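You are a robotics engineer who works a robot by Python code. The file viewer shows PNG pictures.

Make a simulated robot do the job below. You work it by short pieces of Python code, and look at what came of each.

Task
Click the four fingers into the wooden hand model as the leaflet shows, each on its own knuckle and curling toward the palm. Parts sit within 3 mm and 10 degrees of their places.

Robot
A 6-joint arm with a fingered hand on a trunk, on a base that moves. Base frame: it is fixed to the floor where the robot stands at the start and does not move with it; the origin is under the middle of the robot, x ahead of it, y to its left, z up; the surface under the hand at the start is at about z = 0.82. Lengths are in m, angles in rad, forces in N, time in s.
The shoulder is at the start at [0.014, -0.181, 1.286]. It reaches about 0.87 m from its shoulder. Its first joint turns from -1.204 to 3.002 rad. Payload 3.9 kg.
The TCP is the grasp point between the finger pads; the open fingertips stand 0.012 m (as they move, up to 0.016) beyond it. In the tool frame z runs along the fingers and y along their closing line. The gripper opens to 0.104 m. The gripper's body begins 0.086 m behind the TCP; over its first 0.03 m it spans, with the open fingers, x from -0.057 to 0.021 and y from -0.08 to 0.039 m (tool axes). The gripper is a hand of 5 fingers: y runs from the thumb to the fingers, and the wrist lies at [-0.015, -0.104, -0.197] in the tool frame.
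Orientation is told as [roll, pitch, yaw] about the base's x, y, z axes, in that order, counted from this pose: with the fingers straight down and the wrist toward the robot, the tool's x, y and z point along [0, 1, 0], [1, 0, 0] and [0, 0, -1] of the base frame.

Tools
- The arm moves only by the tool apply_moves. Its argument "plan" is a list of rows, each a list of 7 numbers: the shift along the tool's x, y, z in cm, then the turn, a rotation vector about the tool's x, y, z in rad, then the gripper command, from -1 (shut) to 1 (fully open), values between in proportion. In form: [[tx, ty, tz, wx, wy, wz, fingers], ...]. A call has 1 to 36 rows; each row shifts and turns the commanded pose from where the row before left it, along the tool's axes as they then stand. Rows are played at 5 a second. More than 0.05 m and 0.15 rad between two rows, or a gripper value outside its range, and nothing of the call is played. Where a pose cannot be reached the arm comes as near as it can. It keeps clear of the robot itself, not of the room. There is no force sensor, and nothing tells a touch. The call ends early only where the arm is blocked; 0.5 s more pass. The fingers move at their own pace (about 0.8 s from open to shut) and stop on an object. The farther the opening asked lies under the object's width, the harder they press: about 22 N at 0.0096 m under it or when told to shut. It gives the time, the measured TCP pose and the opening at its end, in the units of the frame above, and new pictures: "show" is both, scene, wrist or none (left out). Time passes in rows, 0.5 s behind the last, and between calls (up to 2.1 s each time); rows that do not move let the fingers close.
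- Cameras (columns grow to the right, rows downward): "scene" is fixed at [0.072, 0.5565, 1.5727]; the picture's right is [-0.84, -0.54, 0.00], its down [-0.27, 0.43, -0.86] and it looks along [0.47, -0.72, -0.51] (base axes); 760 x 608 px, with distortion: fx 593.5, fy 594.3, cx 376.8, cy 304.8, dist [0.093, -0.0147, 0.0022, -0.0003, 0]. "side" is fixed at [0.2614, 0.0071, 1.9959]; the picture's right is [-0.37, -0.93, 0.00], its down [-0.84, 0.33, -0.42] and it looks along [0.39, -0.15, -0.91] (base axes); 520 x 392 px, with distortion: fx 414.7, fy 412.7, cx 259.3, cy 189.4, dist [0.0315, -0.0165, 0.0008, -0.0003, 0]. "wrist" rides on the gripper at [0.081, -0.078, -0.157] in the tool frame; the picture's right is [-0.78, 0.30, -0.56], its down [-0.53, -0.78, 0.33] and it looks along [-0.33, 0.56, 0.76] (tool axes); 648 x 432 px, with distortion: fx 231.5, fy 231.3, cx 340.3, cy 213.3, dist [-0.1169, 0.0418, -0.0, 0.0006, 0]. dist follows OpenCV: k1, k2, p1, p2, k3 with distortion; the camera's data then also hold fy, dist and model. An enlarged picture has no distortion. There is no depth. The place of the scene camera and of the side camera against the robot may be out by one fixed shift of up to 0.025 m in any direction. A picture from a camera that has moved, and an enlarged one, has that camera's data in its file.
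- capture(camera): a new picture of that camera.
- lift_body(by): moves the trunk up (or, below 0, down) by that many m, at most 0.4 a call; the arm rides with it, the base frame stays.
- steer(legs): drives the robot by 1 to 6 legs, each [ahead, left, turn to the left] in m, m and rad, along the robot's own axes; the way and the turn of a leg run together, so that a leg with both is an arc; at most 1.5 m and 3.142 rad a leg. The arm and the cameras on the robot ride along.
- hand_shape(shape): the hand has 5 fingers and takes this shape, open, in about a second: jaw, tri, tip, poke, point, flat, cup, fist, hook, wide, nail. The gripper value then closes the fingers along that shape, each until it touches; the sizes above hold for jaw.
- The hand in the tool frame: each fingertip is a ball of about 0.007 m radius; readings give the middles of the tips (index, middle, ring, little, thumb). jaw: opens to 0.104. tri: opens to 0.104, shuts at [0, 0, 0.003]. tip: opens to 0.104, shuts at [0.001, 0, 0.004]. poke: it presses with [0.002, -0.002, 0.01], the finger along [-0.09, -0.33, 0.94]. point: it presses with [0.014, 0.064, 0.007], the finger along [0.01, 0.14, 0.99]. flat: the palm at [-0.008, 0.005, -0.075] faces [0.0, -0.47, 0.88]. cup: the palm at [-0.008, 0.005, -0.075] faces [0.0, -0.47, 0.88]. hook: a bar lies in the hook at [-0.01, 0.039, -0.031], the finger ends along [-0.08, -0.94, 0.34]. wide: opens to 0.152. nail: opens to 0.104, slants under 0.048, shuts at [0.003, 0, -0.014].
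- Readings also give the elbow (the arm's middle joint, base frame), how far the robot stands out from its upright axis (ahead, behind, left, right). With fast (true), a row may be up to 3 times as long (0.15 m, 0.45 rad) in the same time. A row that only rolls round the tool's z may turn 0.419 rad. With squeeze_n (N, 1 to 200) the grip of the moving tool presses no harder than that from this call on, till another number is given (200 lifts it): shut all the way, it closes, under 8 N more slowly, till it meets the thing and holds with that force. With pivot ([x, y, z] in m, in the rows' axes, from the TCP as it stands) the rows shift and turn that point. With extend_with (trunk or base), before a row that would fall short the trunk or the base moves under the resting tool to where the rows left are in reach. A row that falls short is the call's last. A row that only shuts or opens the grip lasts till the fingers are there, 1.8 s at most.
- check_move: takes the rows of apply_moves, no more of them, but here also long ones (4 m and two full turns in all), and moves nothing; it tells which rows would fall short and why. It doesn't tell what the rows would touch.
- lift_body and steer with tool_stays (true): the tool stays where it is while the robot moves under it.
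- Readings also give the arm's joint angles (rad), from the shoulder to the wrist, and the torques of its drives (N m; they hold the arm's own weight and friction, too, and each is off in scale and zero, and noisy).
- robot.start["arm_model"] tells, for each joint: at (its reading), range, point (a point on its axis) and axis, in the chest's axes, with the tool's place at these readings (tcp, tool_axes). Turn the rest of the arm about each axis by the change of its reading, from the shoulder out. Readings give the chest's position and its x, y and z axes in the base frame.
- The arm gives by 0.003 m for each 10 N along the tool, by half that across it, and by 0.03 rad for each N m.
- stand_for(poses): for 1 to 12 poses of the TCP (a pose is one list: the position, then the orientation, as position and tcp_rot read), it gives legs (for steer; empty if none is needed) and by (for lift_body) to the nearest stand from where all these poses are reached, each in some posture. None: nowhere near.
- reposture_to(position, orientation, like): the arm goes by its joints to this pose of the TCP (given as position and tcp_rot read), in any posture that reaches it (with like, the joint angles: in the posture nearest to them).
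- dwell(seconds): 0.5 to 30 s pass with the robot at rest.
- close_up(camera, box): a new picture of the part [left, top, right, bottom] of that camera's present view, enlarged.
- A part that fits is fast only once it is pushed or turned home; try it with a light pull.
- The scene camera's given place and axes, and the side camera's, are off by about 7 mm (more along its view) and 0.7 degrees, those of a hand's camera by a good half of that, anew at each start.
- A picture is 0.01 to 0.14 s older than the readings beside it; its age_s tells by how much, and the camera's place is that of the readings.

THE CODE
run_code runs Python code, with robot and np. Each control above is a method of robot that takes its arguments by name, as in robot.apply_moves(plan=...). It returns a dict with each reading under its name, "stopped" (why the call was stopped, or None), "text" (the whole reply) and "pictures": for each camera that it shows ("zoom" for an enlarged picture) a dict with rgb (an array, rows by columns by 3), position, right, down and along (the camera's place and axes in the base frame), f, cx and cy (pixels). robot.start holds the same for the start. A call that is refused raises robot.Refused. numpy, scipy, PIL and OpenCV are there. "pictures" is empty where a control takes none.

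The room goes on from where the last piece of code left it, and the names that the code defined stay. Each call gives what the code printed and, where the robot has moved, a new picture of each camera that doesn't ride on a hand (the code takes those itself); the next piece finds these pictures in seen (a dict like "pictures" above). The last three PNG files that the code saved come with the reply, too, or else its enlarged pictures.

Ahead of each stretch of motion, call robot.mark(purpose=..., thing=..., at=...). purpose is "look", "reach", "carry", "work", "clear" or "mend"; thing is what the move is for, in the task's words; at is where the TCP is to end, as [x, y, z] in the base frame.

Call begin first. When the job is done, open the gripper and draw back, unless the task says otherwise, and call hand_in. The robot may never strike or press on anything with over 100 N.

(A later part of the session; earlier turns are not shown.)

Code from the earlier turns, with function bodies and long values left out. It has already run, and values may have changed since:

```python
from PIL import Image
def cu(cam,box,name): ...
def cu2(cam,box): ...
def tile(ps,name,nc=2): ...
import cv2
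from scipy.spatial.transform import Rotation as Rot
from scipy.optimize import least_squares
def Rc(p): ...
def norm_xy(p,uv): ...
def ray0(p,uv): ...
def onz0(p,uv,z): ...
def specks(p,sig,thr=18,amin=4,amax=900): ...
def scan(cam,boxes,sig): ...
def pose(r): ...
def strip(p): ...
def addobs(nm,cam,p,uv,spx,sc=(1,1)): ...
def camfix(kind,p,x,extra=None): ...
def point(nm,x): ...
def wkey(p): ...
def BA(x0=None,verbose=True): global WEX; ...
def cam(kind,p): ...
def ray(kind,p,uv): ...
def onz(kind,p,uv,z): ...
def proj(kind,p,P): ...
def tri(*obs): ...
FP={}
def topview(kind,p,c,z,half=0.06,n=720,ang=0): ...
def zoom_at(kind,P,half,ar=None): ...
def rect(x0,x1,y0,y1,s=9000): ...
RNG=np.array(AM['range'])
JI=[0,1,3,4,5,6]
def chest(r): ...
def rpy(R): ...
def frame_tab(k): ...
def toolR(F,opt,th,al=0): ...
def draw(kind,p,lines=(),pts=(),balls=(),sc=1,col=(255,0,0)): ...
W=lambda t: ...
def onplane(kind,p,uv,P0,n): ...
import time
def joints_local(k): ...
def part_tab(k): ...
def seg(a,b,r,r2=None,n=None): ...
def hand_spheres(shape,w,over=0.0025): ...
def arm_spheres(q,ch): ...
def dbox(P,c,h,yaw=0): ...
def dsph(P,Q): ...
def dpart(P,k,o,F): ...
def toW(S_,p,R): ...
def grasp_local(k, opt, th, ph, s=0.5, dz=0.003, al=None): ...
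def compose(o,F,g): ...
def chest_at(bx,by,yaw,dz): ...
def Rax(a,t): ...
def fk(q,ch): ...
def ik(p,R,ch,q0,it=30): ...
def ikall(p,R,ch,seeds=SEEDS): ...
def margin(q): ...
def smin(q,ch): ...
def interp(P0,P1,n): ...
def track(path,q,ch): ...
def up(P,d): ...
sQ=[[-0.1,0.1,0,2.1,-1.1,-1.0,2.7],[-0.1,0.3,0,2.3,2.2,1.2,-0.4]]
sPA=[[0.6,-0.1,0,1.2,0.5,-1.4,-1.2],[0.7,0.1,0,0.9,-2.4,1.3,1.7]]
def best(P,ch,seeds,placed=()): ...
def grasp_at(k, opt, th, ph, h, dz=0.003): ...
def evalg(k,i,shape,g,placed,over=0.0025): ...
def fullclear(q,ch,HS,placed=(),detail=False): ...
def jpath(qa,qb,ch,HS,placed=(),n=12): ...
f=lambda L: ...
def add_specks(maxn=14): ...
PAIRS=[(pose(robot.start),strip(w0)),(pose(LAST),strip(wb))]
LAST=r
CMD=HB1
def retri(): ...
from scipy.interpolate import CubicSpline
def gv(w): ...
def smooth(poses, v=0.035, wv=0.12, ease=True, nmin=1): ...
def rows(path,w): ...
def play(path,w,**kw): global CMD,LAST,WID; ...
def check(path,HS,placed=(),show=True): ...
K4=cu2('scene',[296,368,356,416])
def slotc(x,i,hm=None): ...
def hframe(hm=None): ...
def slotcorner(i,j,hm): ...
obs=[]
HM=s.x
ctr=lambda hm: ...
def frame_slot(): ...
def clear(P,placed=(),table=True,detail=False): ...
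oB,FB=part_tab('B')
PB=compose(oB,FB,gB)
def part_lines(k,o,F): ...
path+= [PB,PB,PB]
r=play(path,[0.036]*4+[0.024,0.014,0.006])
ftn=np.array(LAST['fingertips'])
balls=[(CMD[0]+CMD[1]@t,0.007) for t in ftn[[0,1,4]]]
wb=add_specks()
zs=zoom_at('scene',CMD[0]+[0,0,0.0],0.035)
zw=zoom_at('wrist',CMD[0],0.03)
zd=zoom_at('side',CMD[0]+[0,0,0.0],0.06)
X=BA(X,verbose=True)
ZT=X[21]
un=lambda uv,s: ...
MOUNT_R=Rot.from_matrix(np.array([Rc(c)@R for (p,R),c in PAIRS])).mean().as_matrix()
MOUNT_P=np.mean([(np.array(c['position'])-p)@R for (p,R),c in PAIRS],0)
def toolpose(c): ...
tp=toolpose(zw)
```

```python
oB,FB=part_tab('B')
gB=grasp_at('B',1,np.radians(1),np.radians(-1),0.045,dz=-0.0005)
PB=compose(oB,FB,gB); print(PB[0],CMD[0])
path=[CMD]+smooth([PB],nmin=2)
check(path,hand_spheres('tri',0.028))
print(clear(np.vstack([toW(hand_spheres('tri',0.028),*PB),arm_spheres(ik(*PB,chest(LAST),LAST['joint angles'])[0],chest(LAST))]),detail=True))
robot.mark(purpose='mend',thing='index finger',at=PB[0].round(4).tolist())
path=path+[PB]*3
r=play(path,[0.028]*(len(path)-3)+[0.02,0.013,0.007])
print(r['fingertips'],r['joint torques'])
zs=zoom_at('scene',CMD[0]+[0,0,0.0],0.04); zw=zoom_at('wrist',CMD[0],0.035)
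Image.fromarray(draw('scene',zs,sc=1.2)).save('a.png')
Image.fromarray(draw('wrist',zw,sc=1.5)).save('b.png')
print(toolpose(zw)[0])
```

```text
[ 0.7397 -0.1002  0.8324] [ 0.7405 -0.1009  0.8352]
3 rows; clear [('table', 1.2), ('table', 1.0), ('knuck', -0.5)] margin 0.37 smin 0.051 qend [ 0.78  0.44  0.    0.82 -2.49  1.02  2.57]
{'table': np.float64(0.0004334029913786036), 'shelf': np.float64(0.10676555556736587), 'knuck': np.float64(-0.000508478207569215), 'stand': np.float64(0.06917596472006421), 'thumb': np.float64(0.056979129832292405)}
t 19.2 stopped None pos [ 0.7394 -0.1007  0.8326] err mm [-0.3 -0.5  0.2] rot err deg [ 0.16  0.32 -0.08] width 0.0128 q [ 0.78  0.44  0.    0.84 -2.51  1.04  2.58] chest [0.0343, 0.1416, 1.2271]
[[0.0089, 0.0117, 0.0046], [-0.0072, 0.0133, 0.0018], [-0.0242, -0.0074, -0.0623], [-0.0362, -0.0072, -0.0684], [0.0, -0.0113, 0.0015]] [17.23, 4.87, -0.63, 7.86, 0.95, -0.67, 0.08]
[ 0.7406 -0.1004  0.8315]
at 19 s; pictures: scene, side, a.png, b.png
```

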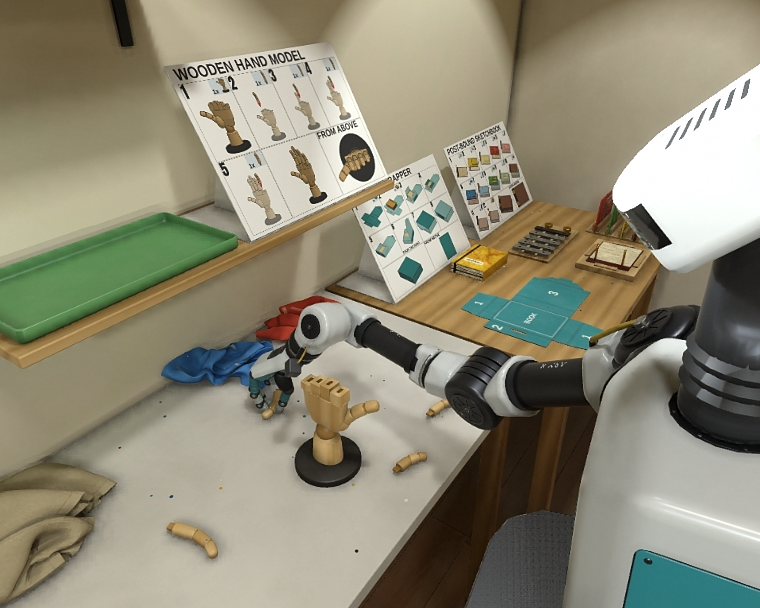

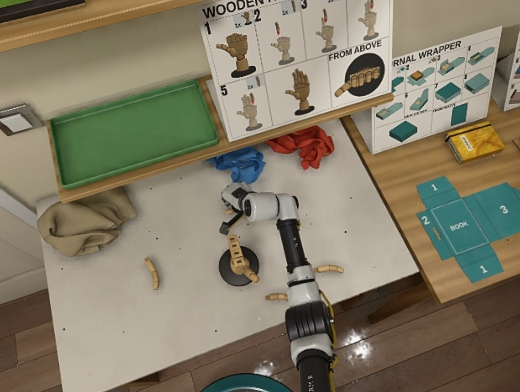

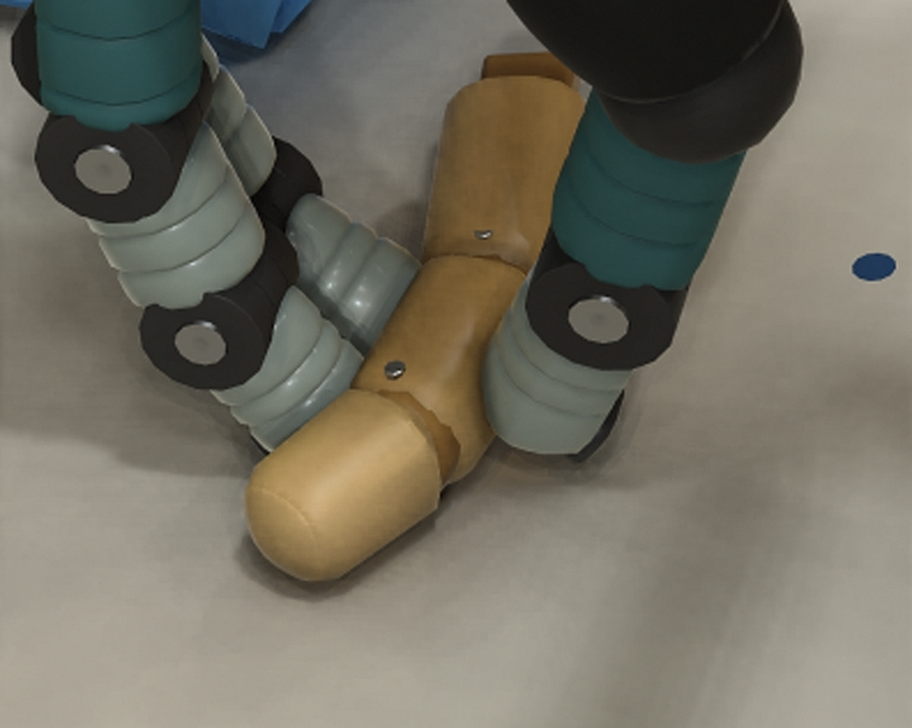

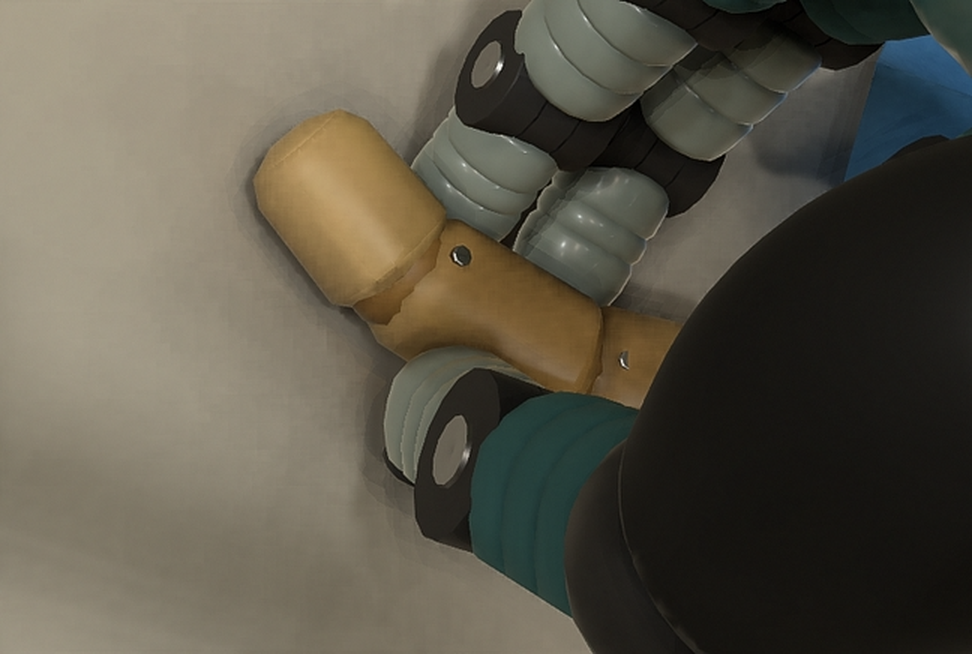

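```python
def slot_lines(hm=None,which=range(4)):
    hm=HM if hm is None else hm; L=[]
    for i in which:
        L.append([slotcorner(i,j%4,hm) for j in range(5)])
    return L
s=least_squares(lambda h:np.concatenate([(proj(k,p,slotcorner(i,j,h))[0]-uv)/p['f']*1000 for k,p,i,j,uv in obs]),HM); HM=s.x; FS=frame_slot(); print(HM)
K6=cu2('scene',[296,368,356,416])
g0=cv2.cvtColor(K4['rgb'],cv2.COLOR_RGB2GRAY).astype(np.float32); g1_=cv2.cvtColor(K6['rgb'],cv2.COLOR_RGB2GRAY).astype(np.float32)
print('shift px',cv2.phaseCorrelate(g0[100:420,120:700],g1_[100:420,120:700]))
z=zoom_at('side',slotc(X,3)+[0.02,0,0],0.06)
tile([draw('scene',K6,slot_lines()),draw('side',z,slot_lines(),sc=1.45)],'a.png')
QB=compose(slotc(X,0),FS,gB)
gA=grasp_at('A',1,np.radians(8),np.radians(0),0.026,dz=0); oA,FA=part_tab('A'); PA=compose(oA,FA,gA); QA=compose(slotc(X,1),FS,gA)
gA2=grasp_at('A',2,np.radians(0),np.radians(0),0.024,dz=0); PA2=compose(oA,FA,gA2); QA2=compose(slotc(X,1),FS,gA2)
def chest_rel(dx,dy,dyaw,dz=0):
    b=np.array(LAST['robot x, y, heading']); cp,cR=chest(LAST); Rz=Rax([0,0,1],dyaw); b0=np.r_[b[:2],0]
    return b0+[dx,dy,dz]+Rz@(cp-b0),Rz@cR
for mv in [(0,0,0),(-0.01,0.06,0),(0,0.08,0),(0,0.1,0),(0,0.1,-0.1),(0,0.07,0.05)]:
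    ch=chest_rel(*mv); print(mv)
    for nm,P,s_ in [('QB',QB,sQ),('QB+',up(QB,[0,0,0.06]),sQ),('PA',PA,sPA),('QA',QA,sQ),('QA+',up(QA,[0,0,0.07]),sQ)]: print('  ',nm,f(best(P,ch,s_)))
```

```text
[ 0.5396 -0.0495 -0.0751]
shift px ((0.021852631463730177, -0.0008715133924681595), 0.9418094050884247)
(0, 0, 0)
   QB [None, ([-0.08, -0.22, 2.46, 2.16, 1.08, -0.85], 162, 0.054)]
   QB+ [None, None]
   PA [([0.9, -0.16, 0.92, 0.54, -1.63, -1.54], 81, 0.06), ([0.93, 0.02, 0.62, -2.47, 1.49, 1.34], 10, 0.051)]
   QA [([-0.02, -0.39, 1.98, -1.49, -0.8, 2.5], 107, 0.061), ([-0.06, -0.2, 2.37, 2.07, 1.0, -1.06], 142, 0.059)]
   QA+ [None, ([0.08, -0.22, 2.49, 2.15, 1.13, -1.29], 174, 0.051)]
(-0.01, 0.06, 0)
   QB [([-0.01, -0.2, 2.11, -1.13, -0.97, 2.59], 129, 0.067), ([-0.03, 0.27, 2.45, 2.41, 1.4, -0.62], 161, 0.055)]
   QB+ [([0.13, -0.27, 2.22, -1.07, -1.07, 2.33], 156, 0.071), None]
   PA [([0.91, -0.04, 0.92, 0.63, -1.68, -1.6], 78, 0.057), ([0.95, 0.12, 0.59, -2.41, 1.53, 1.27], 21, 0.049)]
   QA [([0.01, -0.13, 2.0, -1.23, -0.92, 2.46], 102, 0.066), ([-0.02, 0.22, 2.36, 2.3, 1.27, -0.89], 141, 0.062)]
   QA+ [([0.15, -0.2, 2.14, -1.12, -1.01, 2.14], 141, 0.07), ([0.13, 0.3, 2.47, 2.41, 1.47, -1.05], 161, 0.052)]
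(0, 0.08, 0)
   QB [([-0.05, -0.12, 2.16, -1.06, -1.01, 2.6], 127, 0.069), ([-0.06, 0.44, 2.47, 2.49, 1.49, -0.51], 160, 0.052)]
   QB+ [([0.1, -0.17, 2.27, -0.99, -1.13, 2.34], 150, 0.073), None]
   PA [([0.85, -0.01, 1.03, 0.66, -1.73, -1.58], 79, 0.067), ([0.88, 0.16, 0.7, -2.38, 1.58, 1.28], 23, 0.059)]
   QA [([-0.03, -0.05, 2.05, -1.16, -0.95, 2.46], 101, 0.067), ([-0.05, 0.37, 2.39, 2.37, 1.34, -0.81], 141, 0.06)]
   QA+ [([0.12, -0.11, 2.18, -1.05, -1.06, 2.15], 136, 0.072), ([0.11, 0.48, 2.5, 2.51, 1.56, -0.93], 166, 0.049)]
(0, 0.1, 0)
   QB [([-0.06, -0.0, 2.17, -0.99, -1.06, 2.64], 126, 0.072), ([-0.07, 0.6, 2.46, 2.58, 1.54, -0.4], 160, 0.052)]
   QB+ [([0.09, -0.04, 2.28, -0.91, -1.2, 2.4], 147, 0.076), None]
   PA [([0.84, 0.03, 1.04, 0.69, -1.75, -1.59], 78, 0.067), ([0.88, 0.19, 0.7, -2.36, 1.6, 1.26], 25, 0.059)]
   QA [([-0.04, 0.04, 2.06, -1.09, -0.99, 2.49], 101, 0.069), ([-0.06, 0.51, 2.38, 2.45, 1.4, -0.72], 141, 0.059)]
   QA+ [([0.1, 0.01, 2.2, -0.97, -1.12, 2.19], 134, 0.075), ([0.1, 0.65, 2.48, 2.61, 1.62, -0.81], 171, 0.048)]
(0, 0.1, -0.1)
   QB [([0.01, -0.18, 2.11, -1.02, -0.92, 2.51], 130, 0.064), ([-0.0, 0.36, 2.42, 2.53, 1.36, -0.6], 161, 0.058)]
   QB+ [([0.15, -0.24, 2.22, -0.94, -1.05, 2.26], 153, 0.071), ([0.14, 0.44, 2.5, 2.64, 1.56, -0.69], 183, 0.049)]
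   PA [([0.94, -0.08, 0.85, 0.61, -1.7, -1.67], 74, 0.051), ([0.98, 0.08, 0.52, -2.44, 1.55, 1.19], 27, 0.042)]
   QA [([0.02, -0.12, 2.0, -1.14, -0.85, 2.39], 103, 0.06), ([0.01, 0.29, 2.33, 2.41, 1.22, -0.89], 141, 0.065)]
   QA+ [([0.16, -0.18, 2.13, -1.01, -0.97, 2.08], 139, 0.067), ([0.15, 0.37, 2.43, 2.54, 1.43, -1.02], 173, 0.055)]
(0, 0.07, 0.05)
   QB [([-0.07, -0.09, 2.18, -1.08, -1.05, 2.64], 126, 0.071), ([-0.08, 0.49, 2.5, 2.47, 1.55, -0.47], 160, 0.049)]
   QB+ [([0.08, -0.13, 2.29, -1.01, -1.17, 2.38], 149, 0.074), None]
   PA [([0.81, 0.03, 1.1, 0.69, -1.74, -1.54], 81, 0.073), ([0.84, 0.2, 0.77, -2.35, 1.59, 1.33], 19, 0.065)]
   QA [([-0.06, -0.02, 2.07, -1.17, -1.01, 2.5], 100, 0.07), ([-0.08, 0.41, 2.42, 2.35, 1.41, -0.77], 141, 0.057)]
   QA+ [([0.09, -0.07, 2.21, -1.07, -1.11, 2.19], 134, 0.074), None]
at 19 s; pictures: a.png
```

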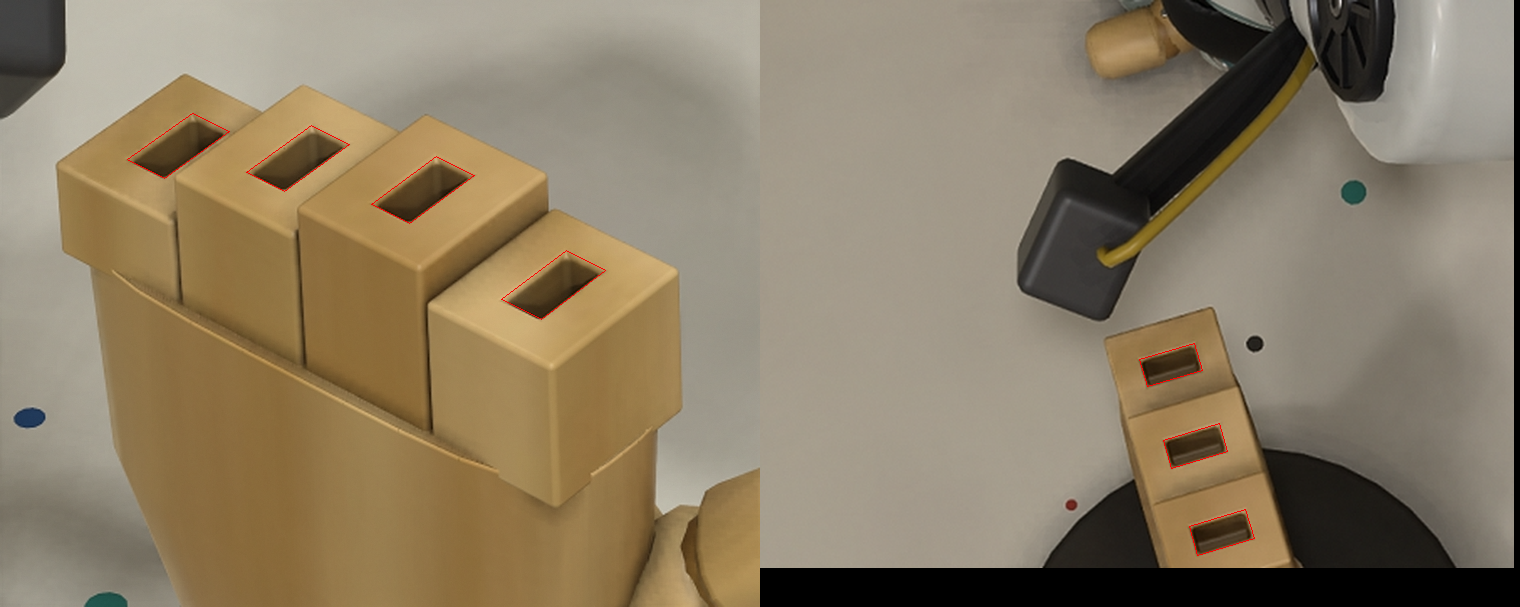

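```python
def part_spheres(k,g):
    J=joints_local(k); L=np.vstack([seg(J[i],J[i+1],0.009) for i in range(3)]+[seg([0,0,0],[-0.006,0,0],0.006)])
    return np.c_[(L[:,:3]-g[0])@g[1],L[:,3]]
HSB=np.vstack([hand_spheres('tri',0.012),part_spheres('B',gB)])
def check(path,HS,placed=(),show=True):
    ch=chest(LAST); qs=track(path,np.array(LAST['joint angles']),ch)
    if qs is None: print('IK FAIL'); return -1
    ds=[]
    for q,P in zip(qs,path):
        d=clear(np.vstack([toW(HS,*P),arm_spheres(q,ch)]),placed,detail=True); k=min(d,key=d.get); ds.append((k,round(float(d[k])*1000,1)))
    if show: print(len(path),'rows; clear',ds,'margin',round(min(map(margin,qs)),2),'smin',round(min(smin(q,ch) for q in qs),3),'qend',qs[-1].round(2))
    global QEND; QEND=qs[-1]
    return min(d for k,d in ds)
LB=up(PB,[-0.09,-0.06,0.27])
path=[up(PB,[0.003,-0.001,0.007]),up(PB,[0.006,-0.004,0.022])]
_c=CMD; CMD=path[-1]; path+=smooth([up(PB,[0.002,-0.02,0.08]),up(PB,[-0.04,-0.04,0.18]),LB]); CMD=_c
c=check(path,HSB)
ch=chest_rel(0,0.09,0); HQ=up(QB,[0,0,0.08]); qHQ=ik(*HQ,ch,sQ[0])[0]; print(qHQ)
jpath(QEND,qHQ,ch,HSB)
if c>2:
    robot.mark(purpose='carry',thing='index finger',at=QB[0].round(4).tolist())
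    r=play(path,0.007); print(r['fingertips'])
    zw=zoom_at('wrist',CMD[0],0.05); Image.fromarray(draw('wrist',zw,sc=1.5)).save('b.png')
```

```text
11 rows; clear [('table', 6.3), ('knuck', 21.0), ('knuck', 37.3), ('knuck', 67.9), ('shelf', 61.3), ('shelf', 56.8), ('shelf', 40.2), ('shelf', 26.6), ('shelf', 36.6), ('shelf', 51.8), ('shelf', 60.9)] margin 0.12 smin 0.068 qend [ 0.92  0.79  0.    1.41 -2.27  1.68  2.88]
[ 0.1547 -0.1158  0.      2.3052 -0.9354 -1.2131  2.2877]
    0.0 [ 0.65  -0.07   1.102] z [ 0.02 -0.01 -1.  ] elbow [ 0.32 -0.15  1.1 ] shelf 61
    0.08 [0.678 0.001 1.115] z [ 0.25  0.11 -0.96] elbow [ 0.32 -0.13  1.08] shelf 40
    0.17 [0.688 0.069 1.142] z [ 0.43  0.28 -0.86] elbow [ 0.32 -0.11  1.05] shelf 24
    0.25 [0.684 0.124 1.18 ] z [ 0.56  0.46 -0.69] elbow [ 0.32 -0.09  1.03] shelf 27
    0.33 [0.668 0.159 1.224] z [ 0.64  0.61 -0.46] elbow [ 0.31 -0.07  1.01] shelf 42
    0.42 [0.647 0.17  1.268] z [ 0.69  0.69 -0.21] elbow [ 0.3  -0.05  0.98] shelf 63
    0.5 [0.626 0.156 1.304] z [0.73 0.68 0.03] elbow [ 0.28 -0.03  0.96] thumb 80
    0.58 [0.608 0.123 1.324] z [0.77 0.6  0.23] elbow [ 0.26 -0.    0.95] thumb 97
    0.67 [0.594 0.077 1.324] z [0.82 0.45 0.36] elbow [0.25 0.02 0.93] table 98
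    0.75 [0.583 0.028 1.299] z [0.88 0.27 0.4 ] elbow [0.22 0.04 0.92] table 103
    0.83 [ 0.573 -0.014  1.253] z [0.94 0.1  0.34] elbow [0.2  0.06 0.91] table 114
    0.92 [ 0.558 -0.043  1.189] z [ 0.98 -0.03  0.19] elbow [0.18 0.08 0.91] table 128
    1.0 [ 0.536 -0.053  1.116] z [ 1.   -0.09 -0.02] elbow [0.16 0.11 0.9 ] knuck 64
t 22.0 stopped None pos [ 0.6495 -0.1601  1.102 ] err mm [-0.2  0.1 -0.4] rot err deg [ 0.27  0.17 -0.19] width 0.0131 q [ 0.92  0.78  0.    1.42 -2.28  1.7   2.89] chest [0.0339, 0.1416, 1.2261]
[[0.0094, 0.0123, 0.0045], [-0.0081, 0.0134, 0.0043], [-0.0244, -0.0051, -0.0654], [-0.0373, -0.0052, -0.0703], [-0.0002, -0.0133, 0.0023]]
at 22 s; pictures: scene, side, b.png
```

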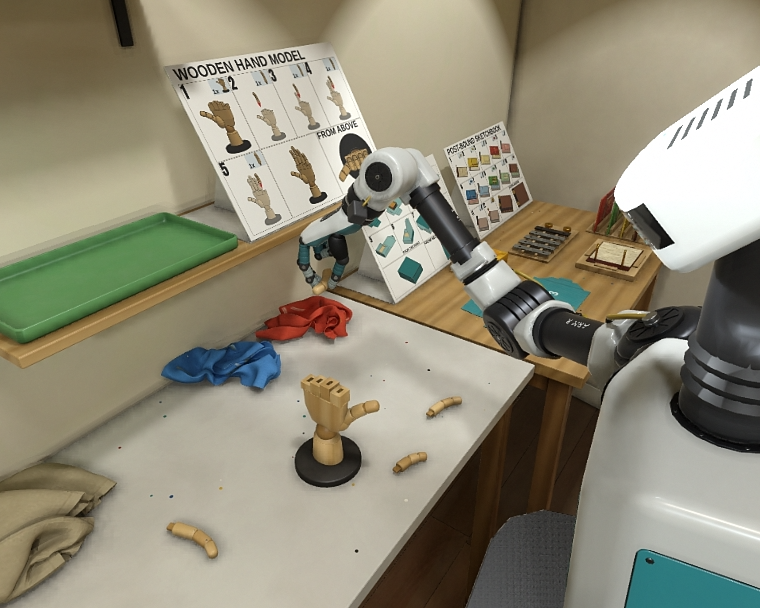

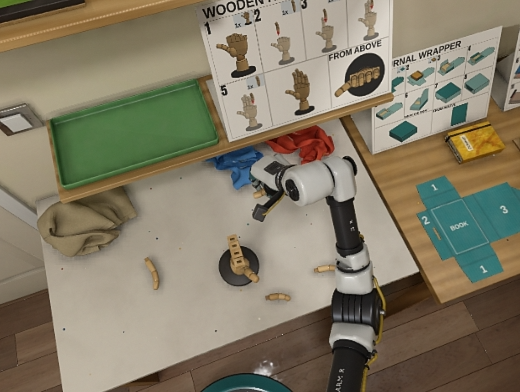

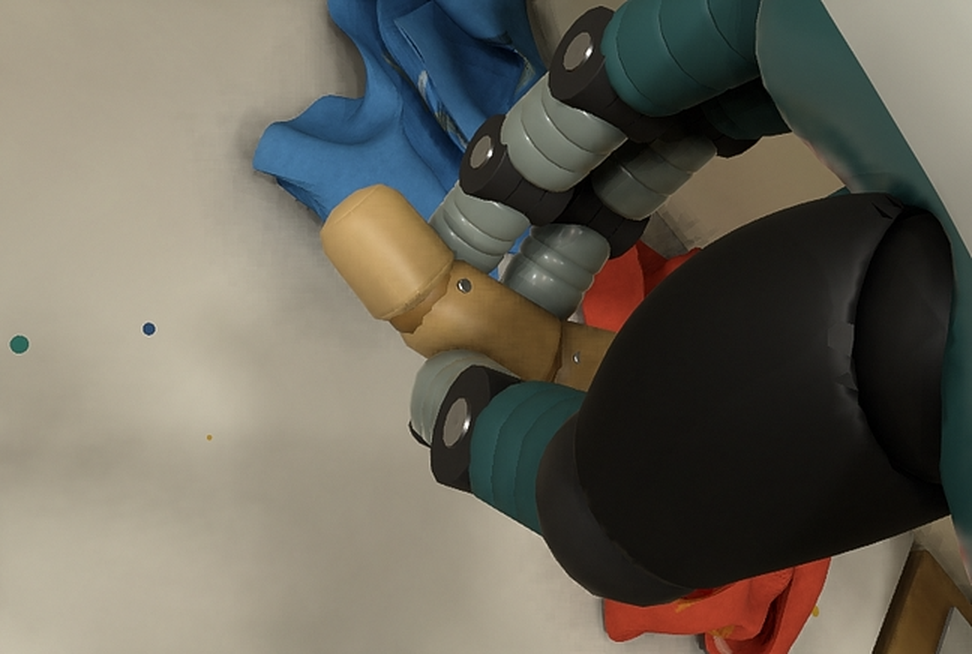

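```python
wb=add_specks(); PAIRS.append((pose(LAST),strip(wb)))
robot.mark(purpose='carry',thing='index finger',at=QB[0].round(4).tolist())
hd=LAST['robot x, y, heading'][2]
r=robot.steer(legs=[[float(0.09*np.sin(hd)),float(0.09*np.cos(hd)),0]]); print(r['text']); LAST=r
wb=add_specks(); PAIRS.append((pose(LAST),strip(wb)))
CMD=toolpose(wb); print(CMD[0],rpy(CMD[1]))
def jopt(qa,qb,ch,N=14,wj=0.6,zmin=None,xmax=None,init=None):
    Q0=np.linspace(qa,qb,N+1) if init is None else init
    def res(x):
        Q=Q0.copy(); Q[1:-1,JI]=x.reshape(-1,6); F=[fk(q,ch) for q in Q]; r=[]
        for a,b in zip(F[:-1],F[1:]):
            r+=[(b[0]-a[0])/0.025,cv2.Rodrigues(a[1].T@b[1])[0].ravel()/0.12]
        r.append(np.diff(Q[:,JI],axis=0).ravel()/0.2*wj); r.append(np.diff(Q[:,JI],2,axis=0).ravel()/0.06)
        P=np.array([a[0] for a in F])
        if zmin is not None: r.append(np.minimum(P[:,2]-zmin,0)/0.003)
        if xmax is not None: r.append(np.maximum(P[:,0]-xmax,0)/0.003)
        return np.concatenate(r)
    lo=np.tile(RNG[JI,0]+0.08,N-1); hi=np.tile(RNG[JI,1]-0.08,N-1)
    s=least_squares(res,np.clip(Q0[1:-1,JI].ravel(),lo+1e-4,hi-1e-4),bounds=(lo,hi),max_nfev=25)
    Q=Q0.copy(); Q[1:-1,JI]=s.x.reshape(-1,6); return Q
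ch=chest(LAST); qa=ik(*CMD,ch,LAST['joint angles'])[0]
HQ=up(QB,[0,0,0.03]); qb=ik(*HQ,ch,sQ[0])[0]
Q=jopt(qa,ik(*up(QB,[0,0,0.06]),ch,qb)[0],ch,zmin=1.095)
pr=None
for q in Q:
    p,R,pts,axs=fk(q,ch); d=fullclear(q,ch,HSB,(),True); k=min(d,key=d.get); J=np.r_[np.cross(axs,p-pts).T,0.2*axs.T]
    print(q[JI].round(2),p.round(3),R[:,2].round(2),k,round(d[k]*1000),round(np.linalg.det(J)*1e4,2),None if pr is None else round(Rot.from_matrix(pr.T@R).magnitude(),3)); pr=R
```

```text
13 [('w1', [-1.6, 0.5]), ('r1', [-1.5, 0.2]), ('b1', [-1.5, 0.3]), ('k2', [-1.4, 0.1]), ('y1', [-1.3, 0.6]), ('b2', [-1.3, 0.5]), ('g2', [-1.2, 0.4]), ('g3', [-1.0, 0.9]), ('w3', [-0.7, 0.5]), ('y3', [-0.7, 0.5]), ('r3', [-0.6, 1.0]), ('b3', [-0.5, 0.6]), ('g4', [-0.5, 0.7])]
time: 23.8
position: [0.6508, -0.0715, 1.102]
tcp_rot: [-0.012, -0.016, 0.309]
width: 0.0131
shape: tri
fingertips: [[0.0094, 0.0123, 0.0045], [-0.0081, 0.0134, 0.0043], [-0.0244, -0.0051, -0.0654], [-0.0373, -0.0052, -0.0703], [-0.0002, -0.0133, 0.0023]]
joint angles: [0.925, 0.78, 0.0, 1.414, -2.278, 1.696, 2.885]
joint torques: [14.52, 5.88, -0.63, 4.72, 0.66, -0.79, 0.08]
elbow: [0.3218, -0.1462, 1.0961]
trunk travel left (down, up): [-0.331, 0.126]
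robot x, y, heading: [0.0511, 0.2341, 0.124]
stands out: [0.612, 0.322, 0.287, 0.516]
chest position: [0.0345, 0.2289, 1.2265]
chest axes: [[0.9915, 0.1223, -0.0445], [-0.1223, 0.9925, 0.0039], [0.0447, 0.0016, 0.999]]
14 [('w1', [0.3, 1.3]), ('r1', [0.5, 1.1]), ('b1', [0.5, 1.3]), ('k2', [1.0, 1.0]), ('y1', [0.8, 2.0]), ('b2', [1.0, 2.1]), ('g2', [1.1, 2.1]), ('y2', [2.4, 1.2]), ('r2', [1.8, 2.0]), ('w3', [2.0, 2.7]), ('y3', [2.2, 2.6]), ('r3', [1.8, 3.3]), ('b3', [2.3, 2.9]), ('g4', [2.2, 3.1])]
[ 0.6507 -0.0732  1.101 ] [-0.011  -0.0157  0.3095]
[ 0.92  0.79  1.4  -2.27  1.68  2.88] [ 0.651 -0.073  1.101] [ 0.02 -0.01 -1.  ] shelf 60 2.54 None
[ 0.81  0.84  1.41 -2.09  1.43  2.88] [ 0.668 -0.065  1.096] [ 0.17  0.11 -0.98] shelf 48 2.32 0.192
[ 0.69  0.88  1.42 -1.92  1.18  2.88] [ 0.68  -0.057  1.095] [ 0.3   0.24 -0.92] shelf 41 1.99 0.191
[ 0.57  0.91  1.44 -1.77  0.92  2.86] [ 0.689 -0.048  1.095] [ 0.42  0.35 -0.84] shelf 38 1.61 0.191
[ 0.46  0.9   1.46 -1.62  0.68  2.84] [ 0.694 -0.04   1.095] [ 0.53  0.45 -0.72] shelf 39 1.23 0.193
[ 0.35  0.87  1.51 -1.5   0.44  2.81] [ 0.695 -0.034  1.095] [ 0.62  0.51 -0.59] shelf 44 0.85 0.198
[ 0.25  0.81  1.57 -1.38  0.21  2.76] [ 0.691 -0.029  1.095] [ 0.72  0.54 -0.45] shelf 52 0.47 0.202
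[ 0.18  0.72  1.64 -1.29 -0.    2.71] [ 0.682 -0.027  1.095] [ 0.8   0.52 -0.31] thumb 11 0.11 0.206
[ 0.12  0.62  1.72 -1.21 -0.2   2.66] [ 0.668 -0.028  1.095] [ 0.86  0.47 -0.19] thumb -26 -0.23 0.208
[ 0.08  0.5   1.81 -1.14 -0.38  2.6 ] [ 0.651 -0.031  1.095] [ 0.92  0.39 -0.09] thumb -4 -0.51 0.209
[ 0.05  0.38  1.9  -1.09 -0.54  2.54] [ 0.631 -0.035  1.095] [ 0.96  0.29 -0.03] thumb 39 -0.72 0.209
[ 0.04  0.25  2.   -1.04 -0.7   2.49] [ 0.61  -0.041  1.095] [0.98 0.18 0.01] knuck 49 -0.86 0.208
[ 0.05  0.12  2.09 -1.01 -0.85  2.44] [ 0.587 -0.047  1.096] [1.   0.08 0.02] knuck 49 -0.91 0.205
[ 0.07 -0.    2.18 -0.98 -1.    2.4 ] [ 0.562 -0.051  1.097] [ 1.   -0.01  0.01] knuck 44 -0.9 0.202
[ 0.1  -0.12  2.28 -0.96 -1.16  2.36] [ 0.536 -0.053  1.096] [ 1.   -0.09 -0.02] knuck 44 -0.83 0.199
at 24 s; pictures: scene, side, 223_zoom.png, 224_zoom.png, 225_zoom.png
```

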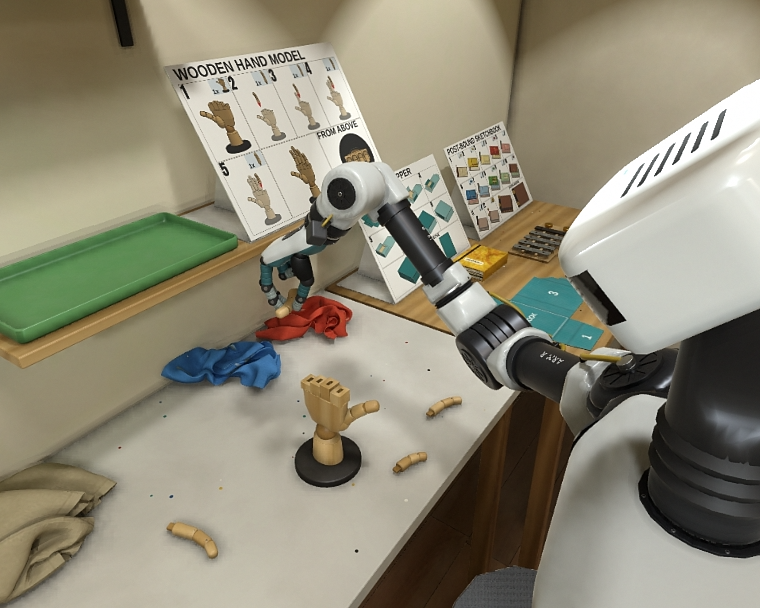

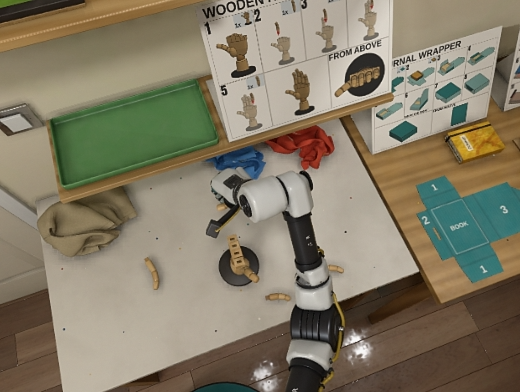

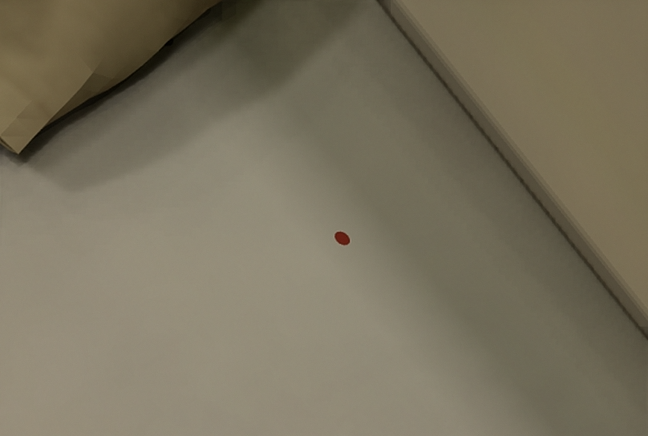

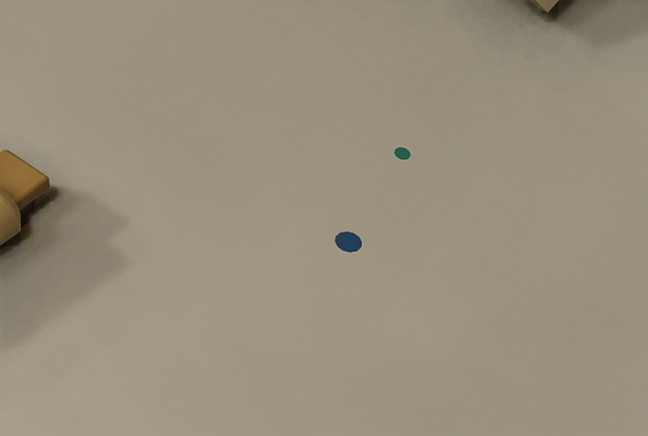

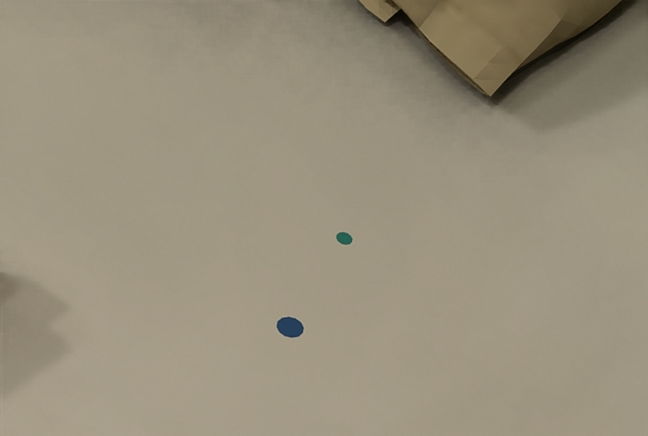

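```python
def jopt(qa,qb,ch,HS,placed=(),N=12,wj=0.6,cl=0.06,nfev=12,init=None):
    Q0=np.linspace(qa,qb,N+1) if init is None else init
    HSr=HS[::3]+[0,0,0,0.002]
    cache={}
    def node(q):
        key=q.tobytes()
        if key not in cache:
            p,R,_,_=fk(q,ch); d=clear(np.vstack([toW(HSr,p,R),arm_spheres(q,ch)]),placed,detail=True)
            cache[key]=(p,R,np.minimum(np.array(list(d.values()))-cl,0)/0.006)
        return cache[key]
    def res(x):
        Q=Q0.copy(); Q[1:-1,JI]=x.reshape(-1,6); F=[node(q) for q in Q]; r=[]
        for a,b in zip(F[:-1],F[1:]):
            r+=[(b[0]-a[0])/0.03,cv2.Rodrigues(a[1].T@b[1])[0].ravel()/0.12]
        r+=[a[2] for a in F[1:-1]]
        r.append(np.diff(Q[:,JI],axis=0).ravel()/0.2*wj); r.append(np.diff(Q[:,JI],2,axis=0).ravel()/0.06)
        return np.concatenate(r)
    lo=np.tile(RNG[JI,0]+0.08,N-1); hi=np.tile(RNG[JI,1]-0.08,N-1)
    s=least_squares(res,np.clip(Q0[1:-1,JI].ravel(),lo+1e-4,hi-1e-4),bounds=(lo,hi),max_nfev=nfev)
    Q=Q0.copy(); Q[1:-1,JI]=s.x.reshape(-1,6); return Q
def q2path(Q,ch,Pend,v=0.04,wv=0.135):
    cs=CubicSpline(np.linspace(0,1,len(Q)),Q); ts=np.linspace(0,1,200); F=[fk(cs(t),ch)[:2] for t in ts]
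    d=[max(np.linalg.norm(b[0]-a[0])/v,Rot.from_matrix(a[1].T@b[1]).magnitude()/wv) for a,b in zip(F[:-1],F[1:])]
    s=np.r_[0,np.cumsum(d)]; n=int(np.ceil(s[-1]))+1; w=np.ones(n); w[0]=w[-1]=0.55
    tt=np.interp(np.cumsum(w)/w.sum()*s[-1],s,ts); qs=[cs(t) for t in tt]
    out=[fk(q,ch)[:2] for q in qs]; out[-1]=Pend
    return out,qs
def report(qs,ch,HS,placed=()):
    m=9
    for q in qs:
        p,R,pts,axs=fk(q,ch); d=fullclear(q,ch,HS,placed,True); k=min(d,key=d.get); J=np.r_[np.cross(axs,p-pts).T,0.2*axs.T]; m=min(m,d[k])
        print(q[JI].round(2),p.round(3),k,round(d[k]*1000),round(np.linalg.det(J)*1e4,2))
    return m
HQ=up(QB,[0,0,0.075]); t0=time.time()
Q=jopt(qa,ik(*HQ,ch,qb)[0],ch,HSB,cl=0.065,nfev=15); print(time.time()-t0)
path,qs=q2path(Q,ch,HQ); report(qs,ch,HSB)
print(robot.check_move(plan=rows(path,0.007))['text'])
```

```text
1.9635841846466064
[ 0.88  0.81  1.43 -2.2   1.61  2.88] [ 0.651 -0.065  1.102] shelf 61 2.44
[ 0.81  0.85  1.48 -2.07  1.48  2.88] [ 0.652 -0.049  1.107] shelf 63 2.23
[ 0.74  0.88  1.52 -1.95  1.33  2.87] [ 0.653 -0.031  1.114] shelf 65 2.0
[ 0.67  0.9   1.56 -1.84  1.18  2.86] [ 0.653 -0.013  1.123] shelf 64 1.77
[ 0.6   0.91  1.6  -1.74  1.03  2.84] [0.652 0.005 1.133] shelf 62 1.54
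[ 0.54  0.91  1.63 -1.65  0.88  2.82] [0.651 0.022 1.144] shelf 62 1.31
[ 0.48  0.9   1.67 -1.57  0.73  2.79] [0.65  0.036 1.156] shelf 63 1.1
[ 0.43  0.88  1.71 -1.49  0.58  2.76] [0.648 0.047 1.168] shelf 65 0.91
[ 0.38  0.84  1.75 -1.43  0.44  2.73] [0.644 0.056 1.181] shelf 69 0.72
[ 0.33  0.8   1.79 -1.37  0.31  2.69] [0.638 0.063 1.193] shelf 75 0.53
[ 0.29  0.75  1.84 -1.32  0.18  2.66] [0.631 0.066 1.205] knuck 75 0.36
[ 0.25  0.69  1.9  -1.28  0.06  2.62] [0.623 0.066 1.216] knuck 64 0.21
[ 0.22  0.63  1.95 -1.24 -0.05  2.58] [0.614 0.062 1.225] thumb 61 0.07
[ 0.19  0.56  1.99 -1.2  -0.16  2.54] [0.606 0.055 1.229] thumb 62 -0.06
[ 0.16  0.49  2.03 -1.16 -0.26  2.51] [0.601 0.043 1.226] thumb 67 -0.17
[ 0.14  0.42  2.06 -1.14 -0.35  2.48] [0.597 0.03  1.217] thumb 75 -0.28
[ 0.12  0.35  2.09 -1.11 -0.44  2.45] [0.594 0.016 1.206] thumb 87 -0.38
[ 0.1   0.28  2.11 -1.08 -0.53  2.42] [0.589 0.002 1.195] thumb 101 -0.47
[ 0.1   0.21  2.14 -1.06 -0.63  2.4 ] [ 0.584 -0.011  1.184] knuck 115 -0.55
[ 0.09  0.14  2.17 -1.04 -0.72  2.38] [ 0.577 -0.023  1.172] knuck 116 -0.63
[ 0.1   0.08  2.19 -1.01 -0.82  2.36] [ 0.57  -0.034  1.159] knuck 106 -0.69
[ 0.11  0.02  2.22 -0.99 -0.92  2.34] [ 0.562 -0.042  1.146] knuck 95 -0.74
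[ 0.12 -0.04  2.25 -0.98 -1.02  2.32] [ 0.553 -0.049  1.133] knuck 81 -0.78
[ 0.13 -0.1   2.28 -0.96 -1.13  2.3 ] [ 0.542 -0.052  1.119] knuck 66 -0.8
[ 0.14 -0.13  2.3  -0.95 -1.19  2.3 ] [ 0.536 -0.053  1.111] knuck 59 -0.81
would fall short: row 24, 25 (row 24: the arm would meet the robot's body; short by 0.015 m and 0.122 rad; the last pose is in reach with the trunk moved by 0.05 m; with extend_with the robot looks for a place from which the rows are in reach)
fingertips at the last pose, as now bent (base frame): [[0.539, -0.065, 1.118], [0.539, -0.061, 1.101], [0.472, -0.033, 1.092], [0.467, -0.028, 1.081], [0.539, -0.038, 1.117]]
at 24 s; pictures: scene, side
```

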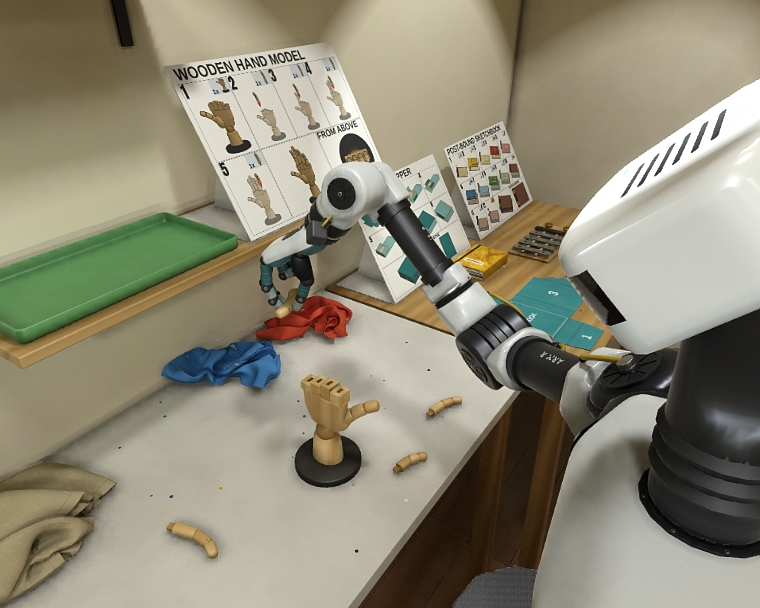

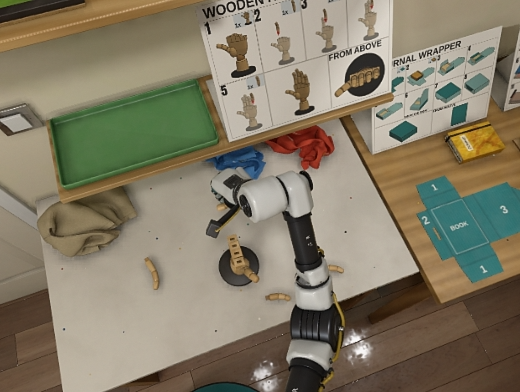

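```python
for mv in [(0,0,0,0),(0,0,0,0.05),(0,0.04,0,0),(0,0.04,0,0.03),(0,0,0.15,0),(0,0.03,0.08,0),(0,0.06,0,0),(-0.02,0.05,0.05,0)]:
    ch=chest_rel(*mv); print(mv)
    for nm,P,s_ in [('QB',QB,sQ[:1]),('QB+',up(QB,[0,0,0.06]),sQ[:1]),('PA',PA,sPA),('QA',QA,sQ[:1]),('QA+',up(QA,[0,0,0.07]),sQ[:1]),('PA2',PA2,[[0.8,-0.2,0,1,0.3,-1.2,1.7],[0.8,0,0,0.8,-2.8,1.2,-1.4]])]: print('  ',nm,f(best(P,ch,s_)))
print(robot.stand_for(poses=[[*P[0],*rpy(P[1])] for P in (QB,up(QB,[0,0,0.06]),QA,up(QA,[0,0,0.07]),PA)])['text'])
```

```text
(0, 0, 0, 0)
   QB [([-0.05, -0.08, 2.17, -1.03, -1.03, 2.61], 126, 0.07)]
   QB+ [([0.1, -0.12, 2.28, -0.96, -1.16, 2.36], 148, 0.074)]
   PA [([0.84, 0.0, 1.04, 0.67, -1.74, -1.59], 79, 0.067), ([0.88, 0.17, 0.7, -2.37, 1.59, 1.28], 24, 0.059)]
   QA [([-0.03, -0.02, 2.05, -1.14, -0.97, 2.47], 101, 0.068)]
   QA+ [([0.11, -0.07, 2.19, -1.02, -1.08, 2.16], 134, 0.073)]
   PA2 [([0.84, -0.36, 0.72, -0.89, -1.64, 1.71], 119, 0.061), None]
(0, 0, 0, 0.05)
   QB [([-0.13, -0.04, 2.05, -1.12, -0.95, 2.83], 132, 0.066)]
   QB+ [([-0.03, -0.08, 2.19, -1.02, -1.05, 2.57], 179, 0.071)]
   PA [([0.86, 0.0, 0.85, 0.66, -1.6, -1.69], 72, 0.051), ([0.9, 0.16, 0.5, -2.37, 1.45, 1.15], 26, 0.041)]
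   QA [([-0.1, 0.01, 1.93, -1.24, -0.91, 2.69], 105, 0.066)]
   QA+ [([0.0, -0.03, 2.1, -1.1, -1.0, 2.38], 160, 0.069)]
   PA2 [([0.85, -0.34, 0.53, -0.87, -1.52, 1.84], 118, 0.045), None]
(0, 0.04, 0, 0)
   QB [([-0.09, 0.16, 2.18, -0.89, -1.12, 2.72], 126, 0.075)]
   QB+ [([0.05, 0.15, 2.3, -0.8, -1.28, 2.5], 148, 0.074)]
   PA [([0.84, 0.08, 1.05, 0.73, -1.77, -1.61], 77, 0.066), ([0.87, 0.24, 0.7, -2.33, 1.62, 1.23], 27, 0.059)]
   QA [([-0.07, 0.18, 2.06, -1.0, -1.04, 2.54], 101, 0.072)]
   QA+ [([0.08, 0.17, 2.21, -0.87, -1.19, 2.27], 136, 0.078)]
   PA2 [([0.78, -0.3, 0.84, -0.87, -1.65, 1.62], 120, 0.072), None]
(0, 0.04, 0, 0.03)
   QB [([-0.14, 0.16, 2.11, -0.95, -1.06, 2.83], 132, 0.073)]
   QB+ [([-0.02, 0.15, 2.24, -0.85, -1.2, 2.61], 168, 0.078)]
   PA [([0.84, 0.08, 0.95, 0.72, -1.69, -1.68], 73, 0.058), ([0.88, 0.23, 0.59, -2.33, 1.54, 1.16], 29, 0.049)]
   QA [([-0.11, 0.18, 1.99, -1.07, -0.99, 2.66], 105, 0.07)]
   QA+ [([0.01, 0.18, 2.15, -0.92, -1.12, 2.39], 154, 0.075)]
   PA2 [([0.78, -0.29, 0.75, -0.86, -1.58, 1.69], 119, 0.065), None]
(0, 0, 0.15, 0)
   QB [([-0.18, 0.21, 2.25, -0.97, -1.27, 2.83], 125, 0.079)]
   QB+ [([-0.04, 0.22, 2.37, -0.89, -1.41, 2.6], 145, 0.065)]
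   PA [([0.71, 0.19, 1.26, 0.82, -1.76, -1.46], 82, 0.081), ([0.74, 0.35, 0.89, -2.22, 1.61, 1.37], 16, 0.075)]
   QA [([-0.16, 0.24, 2.14, -1.06, -1.2, 2.64], 101, 0.08)]
   QA+ [([-0.02, 0.26, 2.29, -0.94, -1.34, 2.38], 133, 0.072)]
   PA2 [([0.74, -0.23, 0.94, -0.82, -1.74, 1.66], 107, 0.08), None]
(0, 0.03, 0.08, 0)
   QB [([-0.16, 0.26, 2.22, -0.9, -1.23, 2.83], 126, 0.076)]
   QB+ [([-0.02, 0.28, 2.34, -0.8, -1.39, 2.62], 150, 0.062)]
   PA [([0.76, 0.16, 1.17, 0.8, -1.77, -1.54], 81, 0.075), ([0.8, 0.32, 0.81, -2.26, 1.63, 1.3], 24, 0.068)]
   QA [([-0.14, 0.28, 2.11, -0.99, -1.15, 2.63], 102, 0.078)]
   QA+ [([0.0, 0.3, 2.25, -0.87, -1.3, 2.38], 138, 0.071)]
   PA2 [([0.75, -0.25, 0.93, -0.84, -1.7, 1.62], 109, 0.079), None]
(0, 0.06, 0, 0)
   QB [([-0.12, 0.28, 2.18, -0.83, -1.16, 2.79], 127, 0.076)]
   QB+ [([0.02, 0.3, 2.3, -0.72, -1.33, 2.6], 154, 0.064)]
   PA [([0.84, 0.12, 1.05, 0.76, -1.78, -1.63], 76, 0.065), ([0.88, 0.27, 0.68, -2.31, 1.63, 1.21], 29, 0.058)]
   QA [([-0.09, 0.28, 2.06, -0.94, -1.07, 2.6], 103, 0.074)]
   QA+ [([0.04, 0.3, 2.21, -0.8, -1.23, 2.36], 141, 0.074)]
   PA2 [([0.76, -0.27, 0.89, -0.85, -1.65, 1.58], 114, 0.076), None]
(-0.02, 0.05, 0.05, 0)
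   QB [([-0.1, 0.32, 2.15, -0.83, -1.21, 2.83], 127, 0.079)]
   QB+ [([0.03, 0.35, 2.27, -0.73, -1.37, 2.65], 156, 0.065)]
   PA [([0.88, 0.16, 0.95, 0.78, -1.73, -1.64], 75, 0.056), ([0.93, 0.3, 0.57, -2.3, 1.58, 1.18], 29, 0.048)]
   QA [([-0.07, 0.32, 2.03, -0.94, -1.12, 2.63], 103, 0.077)]
   QA+ [([0.06, 0.35, 2.17, -0.81, -1.27, 2.4], 143, 0.075)]
   PA2 [([0.82, -0.22, 0.8, -0.8, -1.64, 1.63], 120, 0.068), None]
legs: [[0.0, 0.075, 0.0]]
by: -0.1
at 24 s; pictures: scene, side
```

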